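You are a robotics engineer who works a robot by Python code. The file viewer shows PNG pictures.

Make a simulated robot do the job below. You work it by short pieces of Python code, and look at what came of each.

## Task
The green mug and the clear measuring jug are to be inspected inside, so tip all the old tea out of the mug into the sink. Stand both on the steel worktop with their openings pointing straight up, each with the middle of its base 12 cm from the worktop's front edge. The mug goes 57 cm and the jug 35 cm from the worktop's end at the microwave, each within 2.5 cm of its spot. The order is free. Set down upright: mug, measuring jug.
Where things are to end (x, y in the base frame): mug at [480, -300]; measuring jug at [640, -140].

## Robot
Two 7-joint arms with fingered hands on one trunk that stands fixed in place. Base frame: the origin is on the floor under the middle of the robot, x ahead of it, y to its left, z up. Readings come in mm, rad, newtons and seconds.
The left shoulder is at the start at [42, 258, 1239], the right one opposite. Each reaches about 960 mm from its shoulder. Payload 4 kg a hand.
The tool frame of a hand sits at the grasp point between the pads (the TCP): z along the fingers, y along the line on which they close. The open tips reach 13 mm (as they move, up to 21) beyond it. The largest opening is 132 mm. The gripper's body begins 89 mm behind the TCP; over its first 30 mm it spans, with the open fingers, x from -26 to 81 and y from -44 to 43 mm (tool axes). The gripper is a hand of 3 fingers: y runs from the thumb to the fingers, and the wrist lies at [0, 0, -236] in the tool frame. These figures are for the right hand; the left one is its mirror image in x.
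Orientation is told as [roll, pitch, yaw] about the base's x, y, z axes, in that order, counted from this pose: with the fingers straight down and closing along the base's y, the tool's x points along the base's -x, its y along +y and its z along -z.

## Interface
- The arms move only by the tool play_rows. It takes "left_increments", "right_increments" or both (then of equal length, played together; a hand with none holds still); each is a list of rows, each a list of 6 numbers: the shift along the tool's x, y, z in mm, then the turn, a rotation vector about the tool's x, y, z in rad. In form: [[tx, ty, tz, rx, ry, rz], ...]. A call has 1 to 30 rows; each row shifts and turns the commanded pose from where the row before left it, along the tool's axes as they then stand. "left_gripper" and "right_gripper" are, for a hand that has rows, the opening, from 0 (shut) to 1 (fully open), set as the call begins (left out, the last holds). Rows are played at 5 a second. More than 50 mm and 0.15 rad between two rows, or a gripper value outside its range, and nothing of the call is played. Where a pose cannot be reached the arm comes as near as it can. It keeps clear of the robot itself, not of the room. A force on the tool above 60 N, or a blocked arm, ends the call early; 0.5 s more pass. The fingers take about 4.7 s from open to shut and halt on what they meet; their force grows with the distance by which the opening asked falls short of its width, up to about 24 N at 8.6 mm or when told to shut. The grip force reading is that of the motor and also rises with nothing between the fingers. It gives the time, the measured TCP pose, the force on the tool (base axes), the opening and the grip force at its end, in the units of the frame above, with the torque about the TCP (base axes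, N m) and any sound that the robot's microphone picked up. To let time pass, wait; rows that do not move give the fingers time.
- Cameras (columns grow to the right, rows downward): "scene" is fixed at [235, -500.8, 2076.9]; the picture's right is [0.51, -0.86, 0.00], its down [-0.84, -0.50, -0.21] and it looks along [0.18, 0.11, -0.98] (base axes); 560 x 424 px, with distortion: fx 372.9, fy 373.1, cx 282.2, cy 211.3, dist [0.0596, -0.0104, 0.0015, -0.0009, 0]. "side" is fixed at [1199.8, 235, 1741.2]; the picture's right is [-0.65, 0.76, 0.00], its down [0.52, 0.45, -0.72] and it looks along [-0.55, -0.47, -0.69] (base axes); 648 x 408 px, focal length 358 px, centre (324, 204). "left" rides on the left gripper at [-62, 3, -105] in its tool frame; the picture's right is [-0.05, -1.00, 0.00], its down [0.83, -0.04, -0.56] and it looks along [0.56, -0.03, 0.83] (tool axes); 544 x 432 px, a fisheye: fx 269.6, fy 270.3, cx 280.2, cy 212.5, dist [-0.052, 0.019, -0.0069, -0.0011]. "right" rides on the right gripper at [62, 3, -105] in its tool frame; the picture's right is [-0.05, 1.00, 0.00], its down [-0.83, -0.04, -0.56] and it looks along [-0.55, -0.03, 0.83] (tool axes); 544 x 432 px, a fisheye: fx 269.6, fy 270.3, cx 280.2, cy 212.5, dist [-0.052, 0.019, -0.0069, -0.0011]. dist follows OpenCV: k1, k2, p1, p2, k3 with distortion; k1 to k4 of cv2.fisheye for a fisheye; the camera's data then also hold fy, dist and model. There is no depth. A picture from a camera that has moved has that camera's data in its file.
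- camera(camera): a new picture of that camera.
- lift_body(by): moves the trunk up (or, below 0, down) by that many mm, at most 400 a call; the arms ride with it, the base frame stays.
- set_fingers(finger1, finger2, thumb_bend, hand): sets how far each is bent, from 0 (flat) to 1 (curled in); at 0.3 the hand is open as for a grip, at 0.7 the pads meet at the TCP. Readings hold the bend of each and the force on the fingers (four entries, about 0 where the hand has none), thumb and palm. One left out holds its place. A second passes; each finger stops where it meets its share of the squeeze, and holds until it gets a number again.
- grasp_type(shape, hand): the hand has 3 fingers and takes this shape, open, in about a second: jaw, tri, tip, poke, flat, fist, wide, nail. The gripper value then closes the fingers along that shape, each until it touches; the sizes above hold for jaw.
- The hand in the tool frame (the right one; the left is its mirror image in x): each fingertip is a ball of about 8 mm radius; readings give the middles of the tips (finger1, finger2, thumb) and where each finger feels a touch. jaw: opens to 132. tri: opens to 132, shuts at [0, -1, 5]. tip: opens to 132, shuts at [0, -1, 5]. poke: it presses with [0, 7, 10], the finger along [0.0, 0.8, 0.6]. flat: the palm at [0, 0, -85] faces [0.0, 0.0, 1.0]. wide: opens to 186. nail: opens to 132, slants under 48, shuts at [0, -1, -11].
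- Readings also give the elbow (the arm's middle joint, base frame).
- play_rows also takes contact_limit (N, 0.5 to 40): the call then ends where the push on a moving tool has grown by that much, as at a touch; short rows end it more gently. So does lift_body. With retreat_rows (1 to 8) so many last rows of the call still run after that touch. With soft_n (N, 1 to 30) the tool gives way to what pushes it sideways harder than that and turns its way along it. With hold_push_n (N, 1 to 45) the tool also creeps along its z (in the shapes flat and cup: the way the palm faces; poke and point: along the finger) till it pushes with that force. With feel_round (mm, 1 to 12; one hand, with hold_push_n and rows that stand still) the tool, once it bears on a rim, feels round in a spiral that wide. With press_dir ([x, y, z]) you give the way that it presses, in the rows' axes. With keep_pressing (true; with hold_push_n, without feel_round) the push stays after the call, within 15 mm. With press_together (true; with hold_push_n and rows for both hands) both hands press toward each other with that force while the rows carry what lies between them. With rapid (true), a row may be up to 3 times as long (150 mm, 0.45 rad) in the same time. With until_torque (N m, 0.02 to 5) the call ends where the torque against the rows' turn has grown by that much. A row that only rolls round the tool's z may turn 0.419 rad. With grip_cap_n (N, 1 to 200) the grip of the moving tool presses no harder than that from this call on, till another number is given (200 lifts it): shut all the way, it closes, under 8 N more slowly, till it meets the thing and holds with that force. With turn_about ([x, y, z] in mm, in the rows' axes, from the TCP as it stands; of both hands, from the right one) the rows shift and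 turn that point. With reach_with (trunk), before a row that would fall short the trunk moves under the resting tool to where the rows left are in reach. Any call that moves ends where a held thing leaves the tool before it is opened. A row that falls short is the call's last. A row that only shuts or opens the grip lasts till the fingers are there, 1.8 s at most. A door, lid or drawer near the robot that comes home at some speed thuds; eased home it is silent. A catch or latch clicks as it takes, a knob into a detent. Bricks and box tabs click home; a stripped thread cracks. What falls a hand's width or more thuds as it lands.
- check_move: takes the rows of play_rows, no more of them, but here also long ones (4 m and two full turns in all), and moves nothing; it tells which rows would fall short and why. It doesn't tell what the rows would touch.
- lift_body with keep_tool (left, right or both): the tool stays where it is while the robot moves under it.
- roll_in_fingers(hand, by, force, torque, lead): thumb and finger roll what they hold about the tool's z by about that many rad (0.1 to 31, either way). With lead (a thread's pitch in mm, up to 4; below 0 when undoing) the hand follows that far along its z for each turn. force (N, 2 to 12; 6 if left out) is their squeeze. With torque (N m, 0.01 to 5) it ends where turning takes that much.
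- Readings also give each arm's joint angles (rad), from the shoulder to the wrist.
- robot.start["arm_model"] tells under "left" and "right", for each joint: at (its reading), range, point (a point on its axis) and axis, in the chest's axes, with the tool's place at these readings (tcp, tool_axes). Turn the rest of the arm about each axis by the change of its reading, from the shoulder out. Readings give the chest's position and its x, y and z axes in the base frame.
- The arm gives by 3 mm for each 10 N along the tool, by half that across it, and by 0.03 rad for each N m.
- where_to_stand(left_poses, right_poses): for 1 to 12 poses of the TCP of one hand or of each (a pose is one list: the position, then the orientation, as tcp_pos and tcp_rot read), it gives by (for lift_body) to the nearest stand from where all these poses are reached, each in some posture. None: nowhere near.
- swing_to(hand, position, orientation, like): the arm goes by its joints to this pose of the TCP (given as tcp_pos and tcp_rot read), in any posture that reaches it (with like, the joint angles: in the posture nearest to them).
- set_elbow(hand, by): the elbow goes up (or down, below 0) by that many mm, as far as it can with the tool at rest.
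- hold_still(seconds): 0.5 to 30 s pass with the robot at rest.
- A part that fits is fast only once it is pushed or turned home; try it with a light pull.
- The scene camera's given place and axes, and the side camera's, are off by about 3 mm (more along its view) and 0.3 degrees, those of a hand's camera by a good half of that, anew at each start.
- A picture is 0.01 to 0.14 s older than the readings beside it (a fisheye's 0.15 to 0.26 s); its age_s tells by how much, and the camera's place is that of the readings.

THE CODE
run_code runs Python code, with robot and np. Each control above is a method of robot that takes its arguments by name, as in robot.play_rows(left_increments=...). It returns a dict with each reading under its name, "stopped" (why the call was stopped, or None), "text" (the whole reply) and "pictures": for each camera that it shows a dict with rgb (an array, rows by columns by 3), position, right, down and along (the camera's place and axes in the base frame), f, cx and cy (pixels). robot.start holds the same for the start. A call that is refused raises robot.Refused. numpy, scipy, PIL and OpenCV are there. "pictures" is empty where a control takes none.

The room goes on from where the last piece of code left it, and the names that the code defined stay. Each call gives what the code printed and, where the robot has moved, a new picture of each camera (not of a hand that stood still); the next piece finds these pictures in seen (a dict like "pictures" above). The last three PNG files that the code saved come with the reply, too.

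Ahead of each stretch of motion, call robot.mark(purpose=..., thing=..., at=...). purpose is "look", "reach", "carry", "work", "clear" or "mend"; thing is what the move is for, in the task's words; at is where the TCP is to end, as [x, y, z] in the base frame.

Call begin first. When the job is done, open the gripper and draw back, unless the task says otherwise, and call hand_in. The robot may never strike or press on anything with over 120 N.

Request:
begin()

```text
The code runs in /workdir/runs/start0.
time_s: 0.0
left_tcp_pos: [489.2, -18.1, 1239.3]
left_tcp_rot: [0.002, 0.001, 0.0]
left_contact_force: [0.3, 0.1, -1.1]
left_torque: [0.0, -0.01, 0.02]
left_finger_gap: 131.5
left_finger_force: 0.0
left_shape: jaw
left_bend: [0.3, 0.3, 0.3]
left_finger forces: [0.0, 0.1, 0.0, 0.1, 0.0, 0.1]
left_fingertips: [[-11.8, 74.4, 5.6], [12.0, 74.5, 4.4], [0.0, -74.6, 4.5]]
left_joint angles: [2.135, 0.274, -1.604, 1.3, -1.159, 1.775, -0.508]
left_elbow: [342.8, 323.2, 1390.2]
right_tcp_pos: [288.4, -396.6, 1176.2]
right_tcp_rot: [0.002, 0.002, 0.001]
right_contact_force: [0.6, 1.2, 0.8]
right_torque: [0.03, -0.01, 0.03]
right_finger_gap: 131.9
right_finger_force: 0.0
right_shape: jaw
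right_bend: [0.3, 0.3, 0.3]
right_finger forces: [0.1, 0.1, 0.0, 0.0, 0.0, 0.0]
right_fingertips: [[12.1, 74.2, 4.9], [-12.2, 74.4, 5.1], [0.1, -74.8, 4.0]]
right_joint angles: [0.796, 2.208, -0.436, 2.225, -0.979, 1.55, 1.864]
right_elbow: [-58.5, -538.6, 1403.4]
trunk travel left (down, up): [-269.0, 192.0]
chest position: [5.7, -1.1, 1241.6]
chest axes: [[0.9951, -0.0001, -0.0986], [0.0002, 1.0, 0.0016], [0.0986, -0.0016, 0.9951]]
at 0 s; pictures: scene, right, left, side
```

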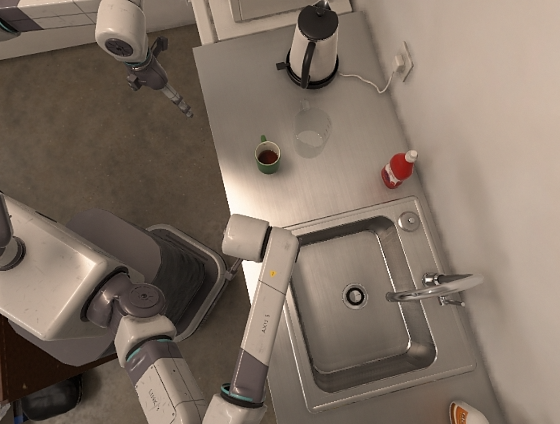

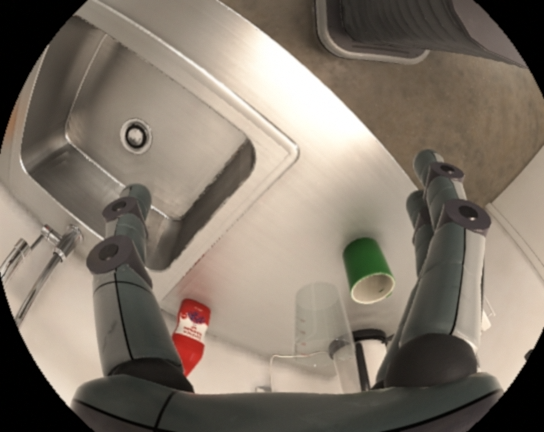

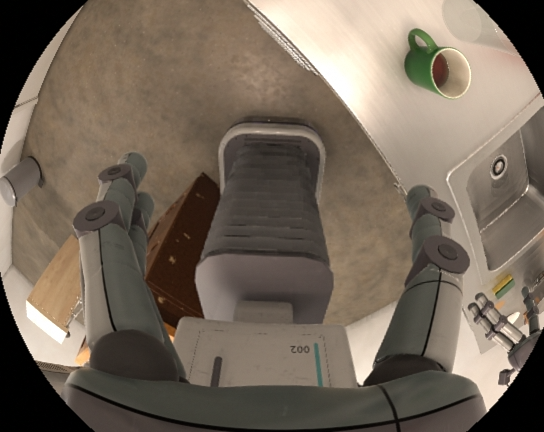

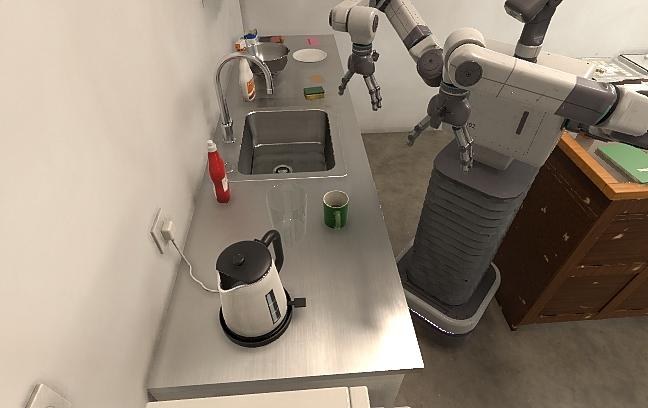

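```python
from PIL import Image
import cv2, json
S=robot.start
print(S.keys())
P=S['pictures']
for k,v in P.items():
    print(k,{a:(b if a!='rgb' else b.shape) for a,b in v.items()})
print(S['arm_model'])
def crop(p,box,s,name):
    im=Image.fromarray(np.array(p['rgb']).astype(np.uint8)).crop(box)
    im=im.resize((im.width*s,im.height*s),Image.BICUBIC); im.save(name)
crop(P['scene'],(230,70,370,190),7,'a.png')
crop(P['side'],(245,165,375,265),8,'b.png')
crop(P['right'],(250,220,420,400),6,'c.png')
```

```text
dict_keys(['stopped', 'text', 'time_s', 'left_tcp_pos', 'left_tcp_rot', 'left_contact_force', 'left_torque', 'left_finger_gap', 'left_finger_force', 'left_shape', 'left_bend', 'left_finger forces', 'left_fingertips', 'left_joint angles', 'left_elbow', 'right_tcp_pos', 'right_tcp_rot', 'right_contact_force', 'right_torque', 'right_finger_gap', 'right_finger_force', 'right_shape', 'right_bend', 'right_finger forces', 'right_fingertips', 'right_joint angles', 'right_elbow', 'trunk travel left (down, up)', 'chest position', 'chest axes', 'pictures', 'arm_model'])
scene {'position': array([ 235. , -500.8, 2076.9]), 'right': array([ 0.5097, -0.8603,  0.    ]), 'down': array([-0.841 , -0.4983, -0.211 ]), 'along': array([ 0.1815,  0.1075, -0.9775]), 'f': 372.9, 'cx': 282.2, 'cy': 211.3, 'fy': 373.1, 'dist': array([ 0.0596, -0.0104,  0.0015, -0.0009,  0.    ]), 'model': 'radial', 'age_s': 0.085, 'rgb': (424, 560, 3)}
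right {'position': array([ 226.8, -391.7, 1281.4]), 'right': array([5.130e-02, 9.986e-01, 8.000e-04]), 'down': array([ 0.8309, -0.043 ,  0.5548]), 'along': array([ 0.5541, -0.0278, -0.8319]), 'f': 269.6, 'cx': 280.2, 'cy': 212.5, 'fy': 270.3, 'dist': array([-0.052 ,  0.019 , -0.0069, -0.0011]), 'model': 'fisheye', 'age_s': 0.238, 'rgb': (432, 544, 3)}
left {'position': array([ 551.8,  -12.2, 1343.2]), 'right': array([ 5.180e-02, -9.986e-01, -3.000e-04]), 'down': array([-0.8303, -0.0432,  0.5557]), 'along': array([-0.5549, -0.0284, -0.8314]), 'f': 269.6, 'cx': 280.2, 'cy': 212.5, 'fy': 270.3, 'dist': array([-0.052 ,  0.019 , -0.0069, -0.0011]), 'model': 'fisheye', 'age_s': 0.257, 'rgb': (432, 544, 3)}
side {'position': array([1199.8,  235. , 1741.2]), 'right': array([-0.6517,  0.7584,  0.    ]), 'down': array([ 0.5238,  0.4501, -0.7232]), 'along': array([-0.5485, -0.4713, -0.6907]), 'f': 358.0, 'cx': 324.0, 'cy': 204.0, 'age_s': 0.103, 'rgb': (408, 648, 3)}
{'left': {'at': [2.13489, 0.27402, -1.60378, 1.30044, -1.1582, 1.7757, -0.50824], 'range': [[-1.15192, 2.96706], [-0.40143, 2.56563], [-2.56563, 2.56563], [0.03491, 2.51327], [-2.86234, 2.86234], [-2.00713, 2.00713], [-3.00197, 3.00197]], 'point': [[36.8, 186.6, 0.4], [36.8, 260.2, 0.2], [119.5, 287.8, 52.9], [320.4, 322.0, 179.3], [397.1, 236.4, 224.1], [455.3, -11.7, 282.3], [460.9, -11.8, 227.6]], 'axis': [[-0.0002, -1.0, 0.0016], [-0.5367, 0.0014, 0.8437], [-0.8123, -0.2712, -0.5163], [0.5289, 0.0304, -0.8481], [-0.4537, 0.8547, -0.2523], [0.8691, 0.487, 0.0867], [-0.1005, 0.0023, 0.9949]], 'slides': [False, False, False, False, False, False, False], 'tcp': [479.1, -12.2, 47.2], 'tool_axes': [[-0.9949, -0.0003, -0.1005], [-0.0001, 1.0, -0.0023], [0.1005, -0.0023, -0.9949]]}, 'right': {'at': [0.7957, 2.20837, -0.43581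, 2.2246, -0.97896, 1.55003, 1.86436], 'range': [[-1.15192, 2.96706], [-0.40143, 2.56563], [-2.56563, 2.56563], [0.03491, 2.51327], [-2.86234, 2.86234], [-2.00713, 2.00713], [-3.00197, 3.00197]], 'point': [[36.7, -182.7, 1.0], [36.7, -256.2, 1.1], [-6.8, -338.0, 43.5], [-80.5, -536.8, 155.6], [39.3, -527.2, 182.8], [262.2, -391.6, 199.6], [267.7, -391.7, 144.9]], 'axis': [[-0.0002, -1.0, 0.0016], [-0.6979, -0.001, -0.7162], [-0.4264, -0.8028, 0.4167], [-0.227, 0.5409, 0.8099], [0.9544, 0.2892, 0.0743], [-0.2876, 0.9572, -0.031], [0.0999, -0.0022, -0.995]], 'slides': [False, False, False, False, False, False, False], 'tcp': [285.9, -392.2, -35.6], 'tool_axes': [[-0.995, 0.0, -0.0999], [0.0003, 1.0, -0.0022], [0.0999, -0.0022, -0.995]]}}
at 0 s; pictures: a.png, b.png, c.png
```

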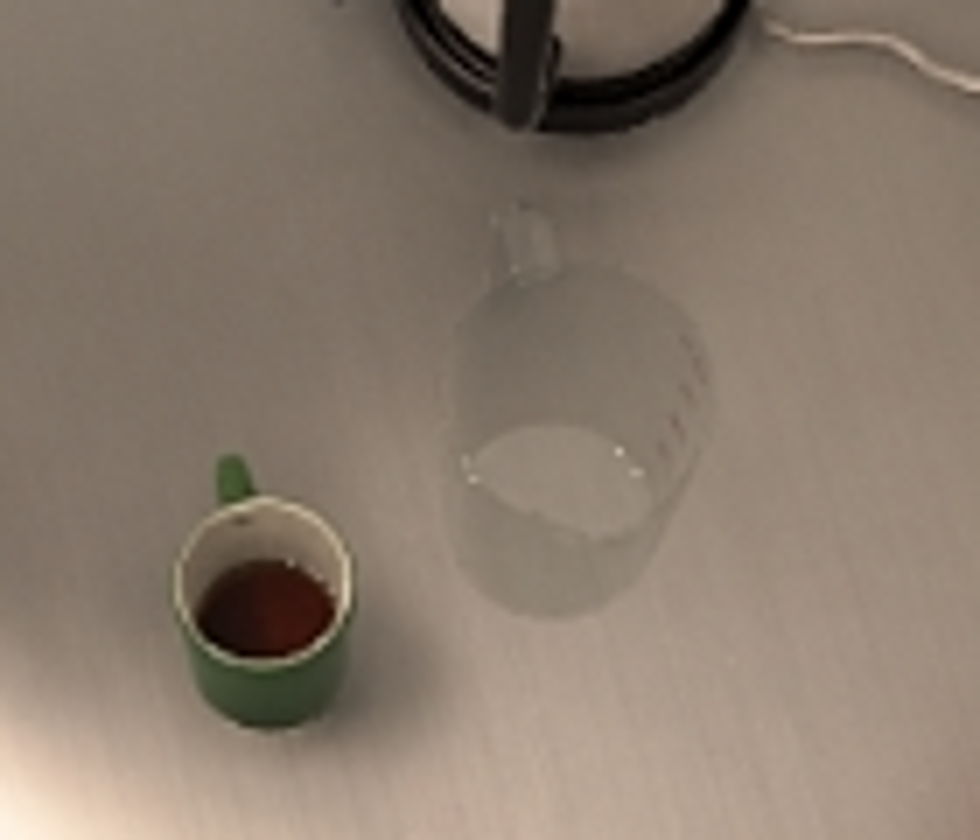

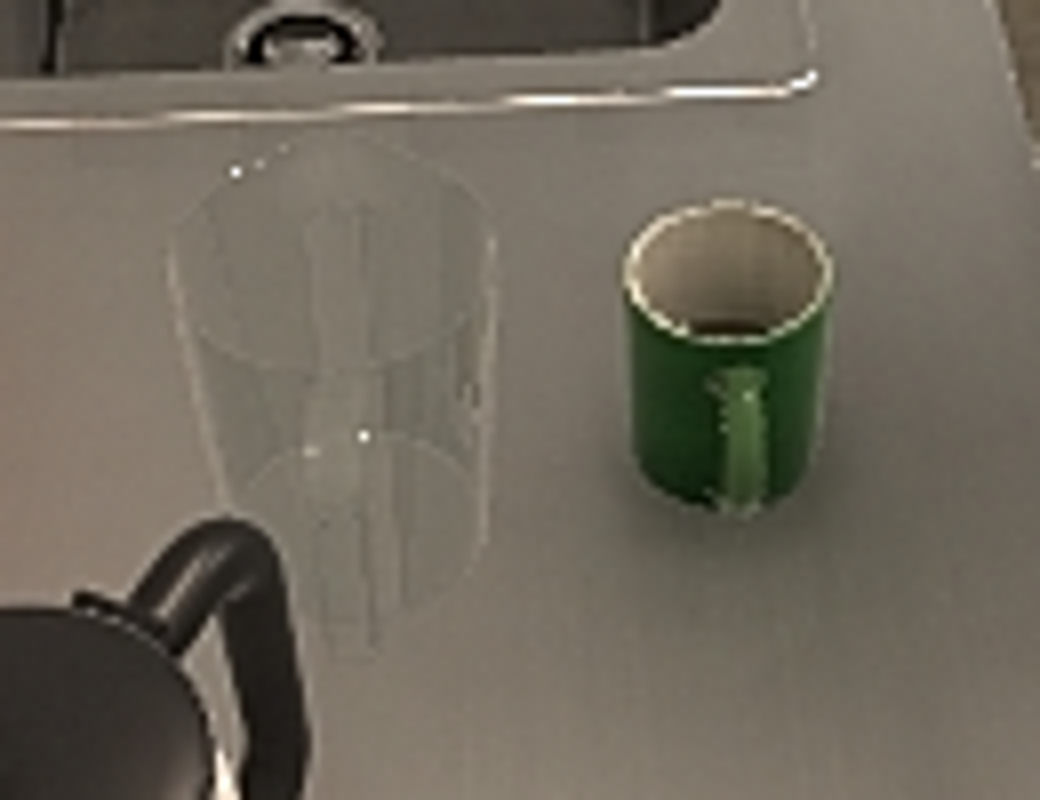

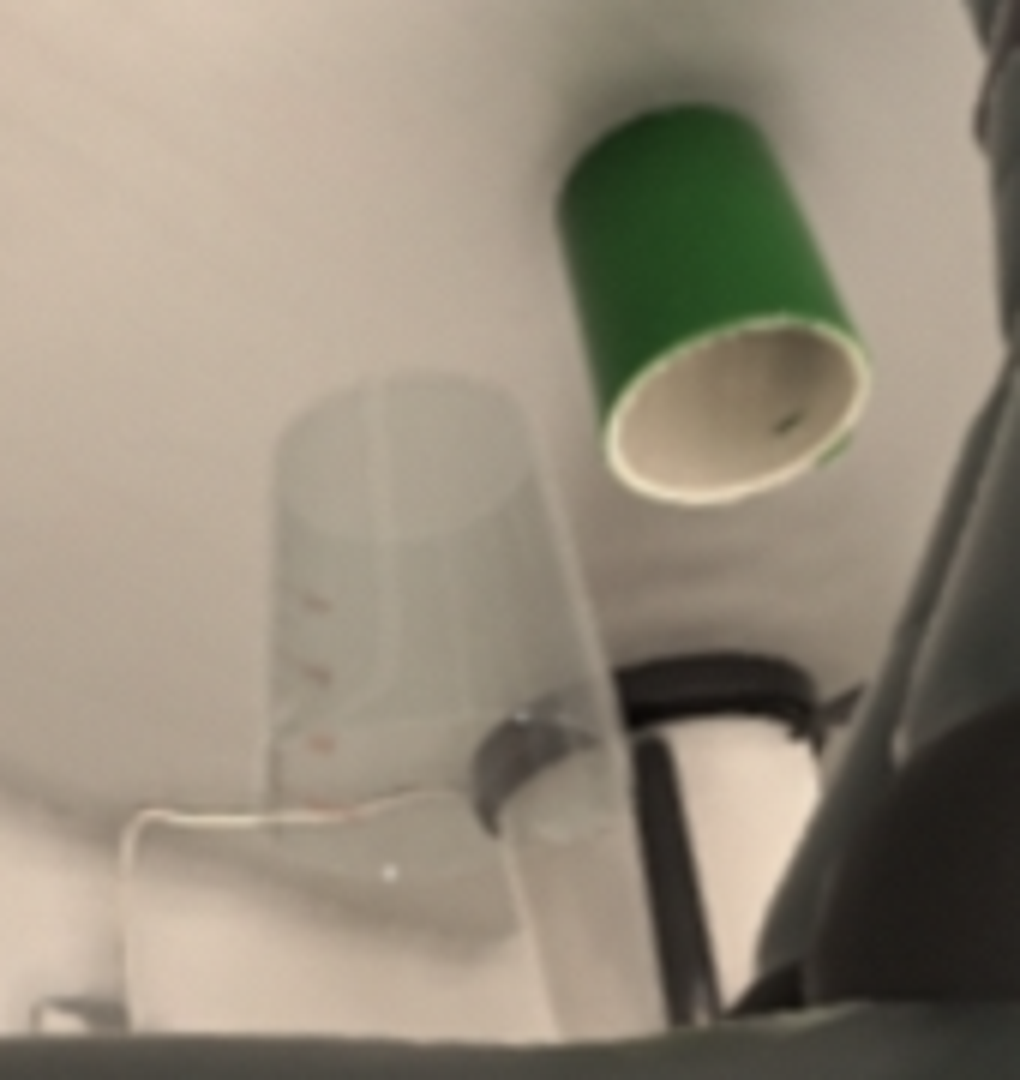

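```python
def ray(p,u,v):
    fx=p['f']; fy=p.get('fy',fx)
    K=np.array([[fx,0,p['cx']],[0,fy,p['cy']],[0,0,1.]])
    pt=np.array([[[u,v]]],float)
    if p.get('model')=='fisheye':
        xd=np.array([(u-p['cx'])/fx,(v-p['cy'])/fy]); td=np.linalg.norm(xd); k=p['dist']; t=td
        for _ in range(50):
            t=td/(1+k[0]*t**2+k[1]*t**4+k[2]*t**6+k[3]*t**8)
        d=np.r_[xd/max(td,1e-9)*np.sin(t),np.cos(t)]
    elif 'dist' in p:
        x=cv2.undistortPoints(pt,K,np.array(p['dist']))[0,0]; d=np.r_[x,1]
    else: d=np.array([(u-p['cx'])/fx,(v-p['cy'])/fy,1])
    w=d[0]*np.array(p['right'])+d[1]*np.array(p['down'])+d[2]*np.array(p['along'])
    return np.array(p['position'],float),w/np.linalg.norm(w)
def proj(p,X):
    X=np.atleast_2d(X).astype(float)-p['position']
    c=np.c_[X@p['right'],X@p['down'],X@p['along']]
    fx=p['f']; fy=p.get('fy',fx)
    if p.get('model')=='fisheye':
        r=np.hypot(c[:,0],c[:,1]); t=np.arctan2(r,c[:,2]); k=p['dist']
        td=t*(1+k[0]*t**2+k[1]*t**4+k[2]*t**6+k[3]*t**8)
        x=c[:,0]/r*td; y=c[:,1]/r*td
    else:
        x=c[:,0]/c[:,2]; y=c[:,1]/c[:,2]
        if 'dist' in p:
            k1,k2,p1,p2,k3=p['dist']; r2=x*x+y*y; f=1+k1*r2+k2*r2**2+k3*r2**3
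            x,y=x*f+2*p1*x*y+p2*(r2+2*x*x), y*f+p1*(r2+2*y*y)+2*p2*x*y
    return np.c_[x*fx+p['cx'],y*fy+p['cy']]
def tri(*obs):
    A=np.zeros((3,3));b=np.zeros(3);rs=[]
    for p,u,v in obs:
        o,d=ray(p,u,v); M=np.eye(3)-np.outer(d,d); A+=M;b+=M@o; rs.append((o,M))
    X=np.linalg.solve(A,b)
    return X.round(1),[round(float(np.linalg.norm(M@(X-o))),1) for o,M in rs]
def onz(p,u,v,z):
    o,d=ray(p,u,v); return (o+d*(z-o[2])/d[2]).round(1)
def cp(box,s,u,v): return (box[0]+(u+.5)/s-.5, box[1]+(v+.5)/s-.5)
A=lambda u,v:(P['scene'],)+cp((230,70),7,u,v)
B=lambda u,v:(P['side'],)+cp((245,165),8,u,v)
C=lambda u,v:(P['right'],)+cp((250,220),6,u,v)
print('mug rim',tri(A(264,582),B(729,271),C(738,408),(P['left'],451,73)))
print('jug base',tri(A(553,520),B(357,530),C(405,457)))
print('jug rim',tri(A(582,395),B(333,265)))
print('worktop corner',tri((P['scene'],193,47),(P['side'],424,368)))
print('drain',tri((P['scene'],355,296),(P['side'],283,170),(P['right'],136,136),(P['left'],499,167)))
crop(P['scene'],(180,0,500,424),3,'a.png')
crop(P['side'],(130,20,450,408),3,'b.png')
crop(P['left'],(380,0,544,140),6,'c.png')
```

```text
mug rim (array([ 571.6, -253.5, 1003.3]), [4.4, 3.9, 0.4, 2.1])
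jug base (array([ 698.4, -333.7,  908.5]), [4.9, 4.1, 1.2])
jug rim (array([ 697.2, -335.6, 1046.4]), [3.0, 3.0])
worktop corner (array([799.1, 193. , 908.7]), [1.7, 1.7])
drain (array([ 358. , -728.7,  741.2]), [6.0, 1.9, 2.0, 4.2])
at 0 s; pictures: a.png, b.png, c.png
```

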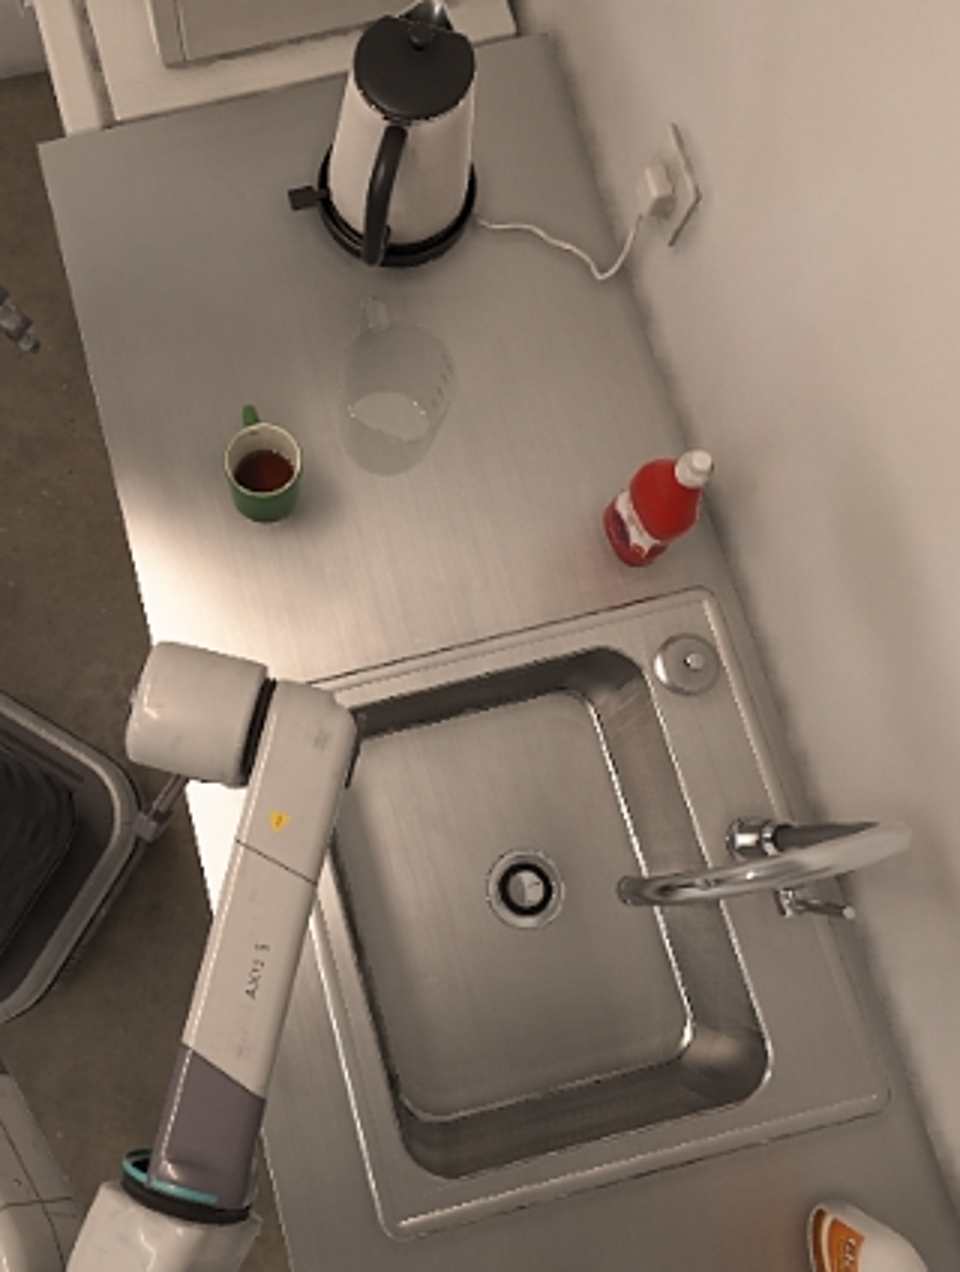

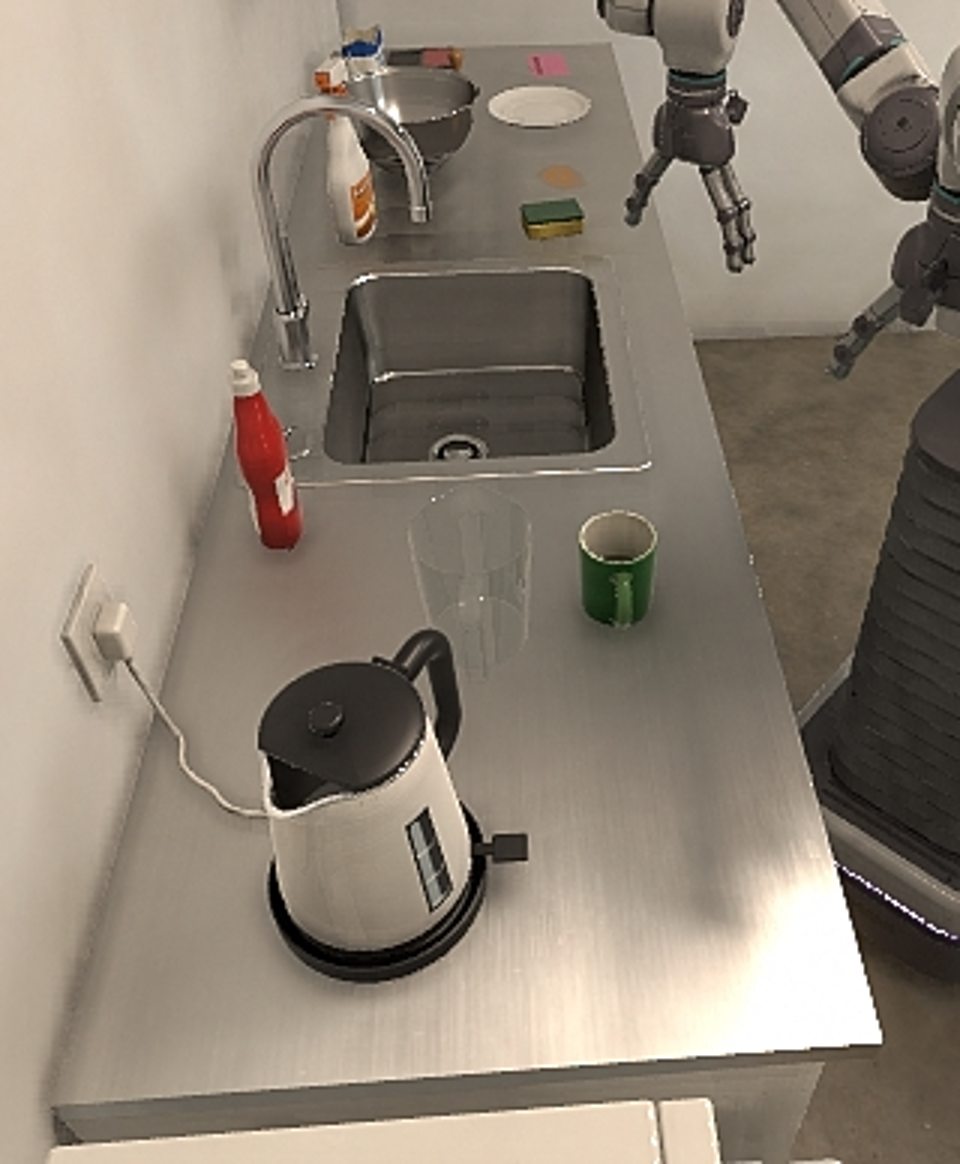

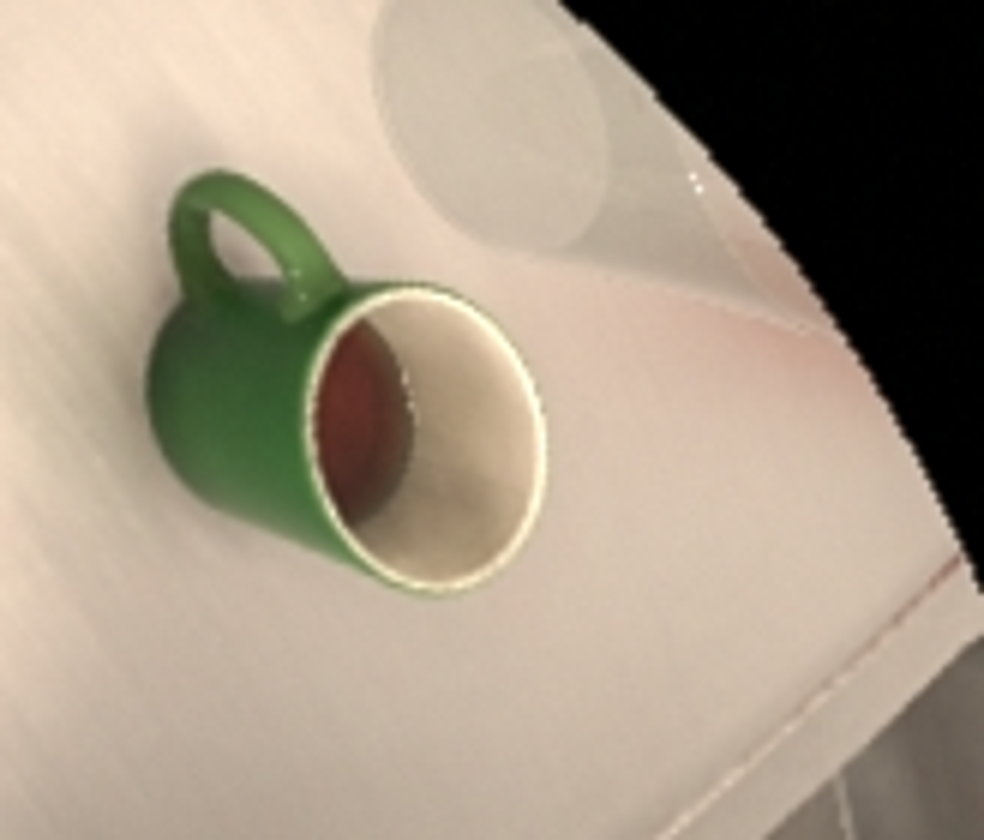

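```python
A2=lambda u,v:(P['scene'],)+cp((180,0),3,u,v)
B2=lambda u,v:(P['side'],)+cp((130,20),3,u,v)
D=lambda u,v:(P['left'],)+cp((380,0),6,u,v)
print('corner',tri(A2(38,144),B2(882,1042)))
print('corner back',tri(A2(549,33),B2(52,1106)))
print('sink corner', tri(B2(650,468),(P['right'],299,153)))
Z=905
for n,o in dict(e1=A2(38,144),e2=A2(150,635),e3=A2(297,1268),e4=B2(882,1042),e5=B2(752,562),e6=B2(612,45),
   s1=A2(356,712),s2=A2(635,645),s3=A2(778,1105),s4=A2(420,1185),s5=B2(322,464),s6=B2(617,452),s7=B2(590,267),s8=B2(350,272),
   ket=A2(398,187),bot=A2(637,535)).items():
    print(n,onz(*o,Z))
print('tap tip',tri(A2(628,890),B2(421,218)))
print('tap base',tri(A2(745,838),B2(297,362)))
print('kettle knob',tri(A2(421,35),B2(325,715)))
print('kettle lever',tri(A2(303,198),B2(511,846)))
print('bottle top',tri(A2(700,462),B2(240,366)))
print('mug handle',tri(A(230,462),B(742,450),D(215,180)))
print('jug handle top',tri(A(520,212),B(338,445)))
def circ(c,r,z,n=48):
    t=np.linspace(0,2*np.pi,n); return np.c_[c[0]+r*np.cos(t),c[1]+r*np.sin(t),np.full(n,z)]
def over(p,box,s,curves,name=None,enh=False):
    a=np.array(p['rgb']).astype(np.uint8)
    im=Image.fromarray(a).crop(box); im=np.array(im.resize((im.width*s,im.height*s),Image.BICUBIC))
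    if enh:
        lo,hi=np.percentile(im,(8,98)); im=np.clip((im-lo)/(hi-lo)*255,0,255).astype(np.uint8)
    for cv_ in curves:
        q=(proj(p,cv_)-np.array(box[:2])+.5)*s-.5
        for x,y in q: cv2.circle(im,(int(round(x)),int(round(y))),1,(0,0,255),-1)
    if name: Image.fromarray(im).save(name)
    return im
mc=(571.6,-253.5); jc=(698,-334.5)
cs=[circ(mc,40,1003),circ(mc,40,907),circ(jc,48,907),circ(jc,57,1046)]
over(P['scene'],(230,70,370,190),7,cs,'a.png');over(P['side'],(245,165,375,265),8,cs,'b.png');
i1=over(P['right'],(270,220,410,390),5,cs); i2=over(P['left'],(380,0,544,170),5,cs)
Image.fromarray(np.hstack([i1,i2])).save('c.png')
```

```text
corner (array([796.5, 192.4, 908.4]), [3.1, 3.1])
corner back (array([1232.6, -246.7,  904.6]), [2.1, 2.1])
sink corner (array([ 371. , -370.2,  908.3]), [1.0, 1.0])
e1 [796.8 197.3 905. ]
e2 [ 366.6 -226.9  905. ]
e3 [ -75.  -673.3  905. ]
e4 [796.9 189.7 905. ]
e5 [ 423.7 -182.9  905. ]
e6 [ -752.3 -1357.    905. ]
s1 [ 407.1 -458.3  905. ]
s2 [ 621.  -677.5  905. ]
s3 [ 285.5 -999.1  905. ]
s4 [  45.3 -738.4  905. ]
s5 [ 625.1 -683.6  905. ]
s6 [ 369.4 -422.5  905. ]
s7 [  37.7 -749.1  905. ]
s8 [  292.4 -1021.6   905. ]
ket [ 964.7 -190.9  905. ]
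bot [ 731.  -623.5  905. ]
tap tip (array([ 367.6, -740.6, 1111.8]), [6.2, 6.2])
tap base (array([ 503.7, -869.9,  909.2]), [8.9, 8.9])
kettle knob (array([ 965.3, -197.1, 1146.7]), [3.5, 3.5])
kettle lever (array([ 874.5, -119.6,  947.3]), [3.0, 3.0])
bottle top (array([ 729.3, -620.1, 1127.4]), [4.5, 4.5])
mug handle (array([ 622.2, -203.2,  976.6]), [4.8, 6.2, 5.3])
jug handle top (array([ 757.9, -271.3, 1045.2]), [3.8, 3.8])
at 0 s; pictures: a.png, b.png, c.png
```

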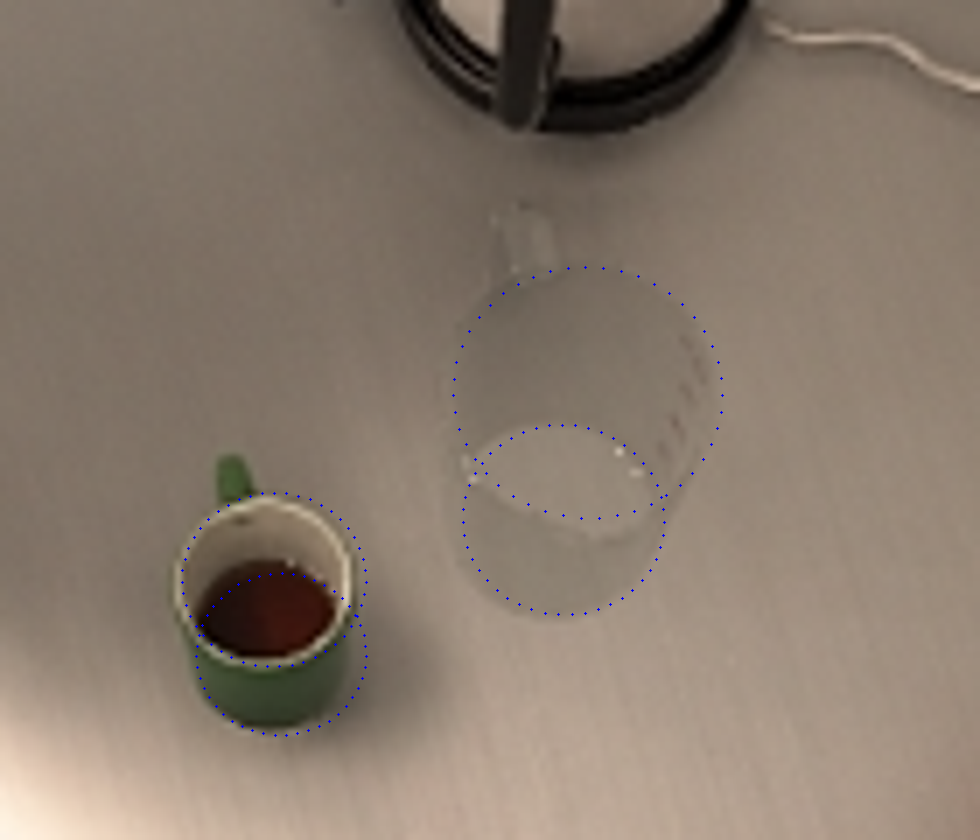

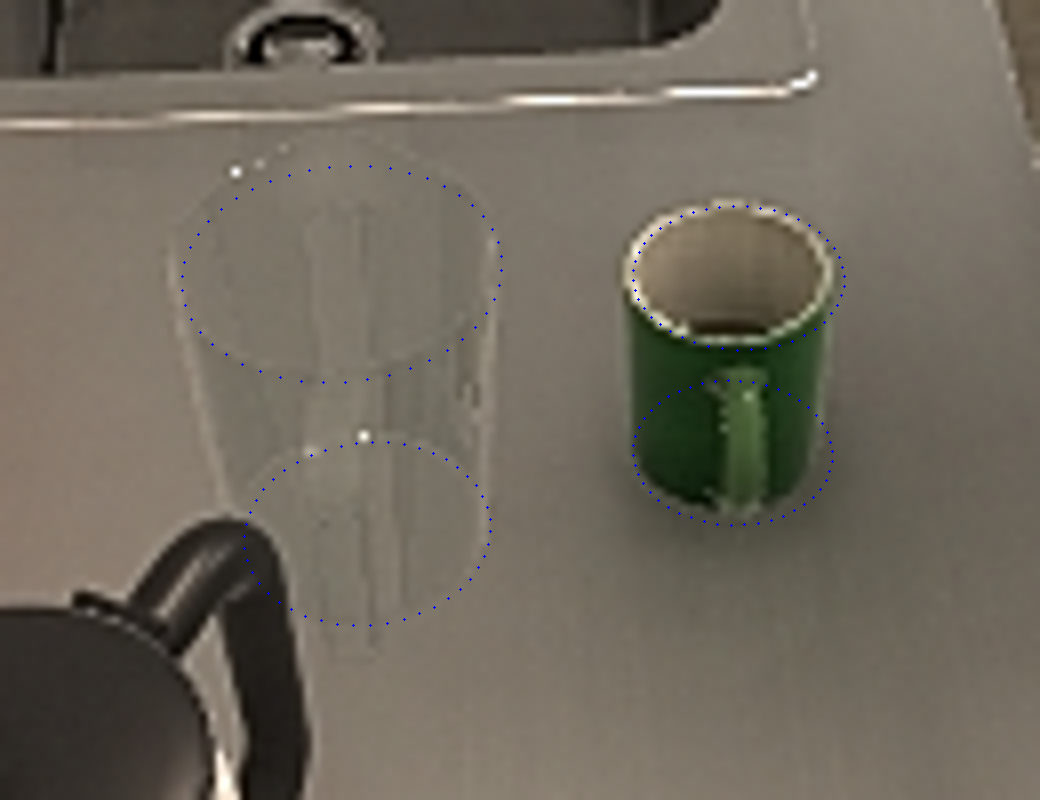

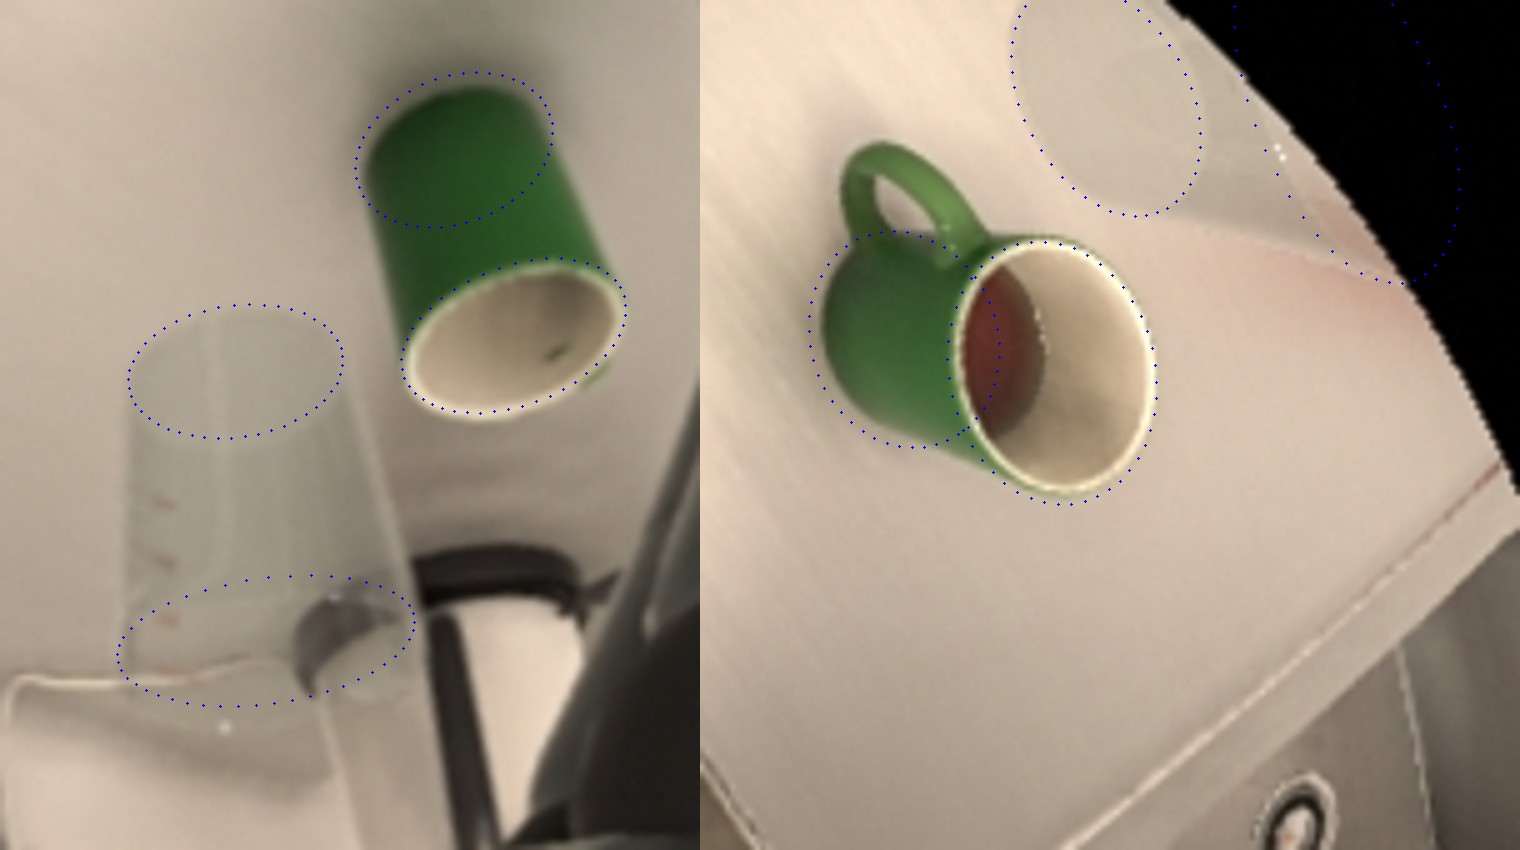

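```python
from scipy.spatial.transform import Rotation as Rot, Slerp
R0=np.diag([-1.,1,-1])
def rpy2R(r): return Rot.from_euler('xyz',r).as_matrix()@R0
def R2rpy(R): return Rot.from_matrix(R@R0.T).as_euler('xyz')
def side(yaw,pitch,roll=0):
    y,p=np.radians([yaw,pitch]); f=np.array([np.cos(y),np.sin(y),0]); up=np.array([0,0,1.])
    z=np.cos(p)*f-np.sin(p)*up; x=np.cos(p)*up+np.sin(p)*f
    return np.c_[x,np.cross(z,x),z]@Rot.from_rotvec([0,0,np.radians(roll)]).as_matrix()
M=S['arm_model']['right']
def fk(q,st,dz=0):
    Rm=np.eye(3); t=np.zeros(3); pts=[];axs=[]
    for i in range(7):
        p=np.array(M['point'][i]); a=np.array(M['axis'][i]); a/=np.linalg.norm(a)
        pts.append(Rm@p+t); axs.append(Rm@a)
        Ri=Rot.from_rotvec(a*(q[i]-M['at'][i])).as_matrix()
        t=t+Rm@(p-Ri@p); Rm=Rm@Ri
    Cc=np.array(st['chest axes']).T; c=np.array(st['chest position'])+[0,0,dz]
    return Cc@(Rm@M['tcp']+t)+c, Cc@Rm@np.array(M['tool_axes']).T,[Cc@p+c for p in pts],[Cc@a for a in axs]
rng=np.array(M['range'])
def ik(p,R,q,st,dz=0,w=0.02):
    q=np.array(q,float)
    for it in range(40):
        x,Rx,pts,axs=fk(q,st,dz)
        e=np.r_[(p-x)/300,Rot.from_matrix(R@Rx.T).as_rotvec()]
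        J=np.array([np.r_[np.cross(a,x-pp)/300,a] for pp,a in zip(pts,axs)]).T
        Jp=J.T@np.linalg.inv(J@J.T+1e-4*np.eye(6))
        n=(q-rng.mean(1))/(np.ptp(rng,axis=1)/2)
        q=q+Jp@e-(np.eye(7)-Jp@J)@(w*n**3)
        q=np.clip(q,rng[:,0],rng[:,1])
    return q,np.linalg.norm(e)
print(fk(S['right_joint angles'],S)[:2]); print(rpy2R(S['right_tcp_rot']).round(2), side(0,90,180).round(2))
def W(a,b): return np.array([797,193])+a*np.array([-.7071,-.7071])+b*np.array([.7071,-.7071])
def sim(keys,q,st,dz=0,n=10):
    for k0,k1 in zip(keys[:-1],keys[1:]):
        em=0
        for s in np.linspace(0,1,n+1)[1:]:
            k=np.array(k0)*(1-s)+np.array(k1)*s
            q,e=ik(k[:3],side(*k[3:]),q,st,dz); em=max(em,e)
        pts=fk(q,st,dz)[2]
        print(np.round(k1),q.round(2),round(em,3),'elbow',pts[3].round(),'wrist',pts[5].round())
    return q
keys=[[288,-397,1176,0,90,180],[470,-280,1010,15,22,0],[577,-252,958,15,22,0],[560,-270,1010,10,22,0],[*W(850,290),990,-35,22,0],[*W(830,290),990,-35,20,145],[*W(850,290),990,-35,22,0],[480,-298,958,0,22,0],[700,-333,990,-10,25,0],[637,-140,990,10,25,0]]
for dz in (0,120):
    print(dz); sim(keys,S['right_joint angles'],S,dz)
crop(P['side'],(325,30,405,120),10,'a.png')
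over(P['scene'],(280,90,345,165),12,[],'b.png',True)
```

```text
(array([ 286.55278587, -393.11822852, 1177.25917908]), array([[-9.99974491e-01, -5.62687978e-04,  1.27517714e-03],
       [-5.84622437e-04,  1.00000355e+00, -3.49549291e-04],
       [-1.27528253e-03, -3.51453306e-04, -9.99978321e-01]]))
[[-1. -0. -0.]
 [-0.  1.  0.]
 [ 0.  0. -1.]] [[-1. -0.  0.]
 [-0.  1.  0.]
 [-0. -0. -1.]]
0
[ 470 -280 1010   15   22    0] [ 1.41  1.72 -1.63  2.51 -2.86  0.6  -0.2 ] 0.163 elbow [  24. -598. 1241.] wrist [ 262. -341. 1100.]
[ 577 -252  958   15   22    0] [ 0.1   1.04 -0.24  2.15 -2.74  0.6  -0.92] 0.205 elbow [  73. -547. 1062.] wrist [ 365. -309. 1047.]
[ 560 -270 1010   10   22    0] [-0.07  0.68  0.13  2.26 -2.61  0.84 -1.33] 0.0 elbow [  30. -475.  976.] wrist [ 344. -308. 1099.]
[ 401. -613.  990.  -35.   22.    0.] [-0.41  0.19  0.93  2.28 -2.64  0.85 -1.5 ] 0.0 elbow [-100. -346.  942.] wrist [ 221. -487. 1079.]
[ 415. -599.  990.  -35.   20.  145.] [-0.08 -0.16  1.    2.28 -2.63  0.9   0.55] 0.0 elbow [  -1. -230.  901.] wrist [ 233. -471. 1071.]
[ 401. -613.  990.  -35.   22.    0.] [-0.51  0.3   0.91  2.29 -2.68  0.82 -1.33] 0.0 elbow [-122. -380.  966.] wrist [ 221. -487. 1079.]
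[ 480 -298  958    0   22    0] [-0.43  0.16  0.32  2.42 -2.71  0.75 -1.69] 0.0 elbow [ -98. -322.  935.] wrist [ 261. -298. 1047.]
[ 700 -333  990  -10   25    0] [ 0.67  0.92 -0.58  1.85 -2.86  0.99 -0.64] 0.122 elbow [ 183. -517. 1068.] wrist [ 487. -294. 1092.]
[ 637 -140  990   10   25    0] [ 1.04  0.9  -1.12  2.04 -2.86  1.   -0.47] 0.04 elbow [ 239. -505. 1112.] wrist [ 425. -177. 1091.]
120
[ 470 -280 1010   15   22    0] [ 0.48  1.52 -1.03  2.49 -2.86  0.73  0.08] 0.727 elbow [  74. -595. 1324.] wrist [ 221. -297. 1145.]
[ 577 -252  958   15   22    0] [-0.13  0.48 -0.03  1.84 -2.42  0.4  -1.86] 0.045 elbow [   5. -414. 1058.] wrist [ 365. -309. 1047.]
[ 560 -270 1010   10   22    0] [-0.2   0.38  0.12  2.04 -2.56  0.57 -1.76] 0.0 elbow [ -21. -385. 1049.] wrist [ 344. -308. 1099.]
[ 401. -613.  990.  -35.   22.    0.] [-0.37  0.    0.83  2.04 -2.59  0.53 -1.79] 0.0 elbow [ -92. -282. 1046.] wrist [ 221. -487. 1079.]
[ 415. -599.  990.  -35.   20.  145.] [-0.07 -0.32  1.    2.   -2.4   0.6   0.13] 0.0 elbow [   4. -177. 1029.] wrist [ 233. -471. 1071.]
[ 401. -613.  990.  -35.   22.    0.] [-0.42  0.06  0.8   2.05 -2.65  0.51 -1.66] 0.0 elbow [-105. -302. 1054.] wrist [ 221. -487. 1079.]
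[ 480 -298  958    0   22    0] [-0.48  0.07  0.24  2.1  -2.55  0.4  -2.01] 0.0 elbow [-115. -289. 1058.] wrist [ 261. -298. 1047.]
[ 700 -333  990  -10   25    0] [ 0.3  -0.31  0.52  1.67 -2.86  0.65 -2.17] 0.121 elbow [ 136. -168. 1043.] wrist [ 486. -300. 1096.]
[ 637 -140  990   10   25    0] [ 0.04 -0.14  0.05  1.84 -2.86  0.69 -1.98] 0.101 elbow [  56. -210. 1021.] wrist [ 425. -179. 1093.]
at 0 s; pictures: a.png, b.png
```

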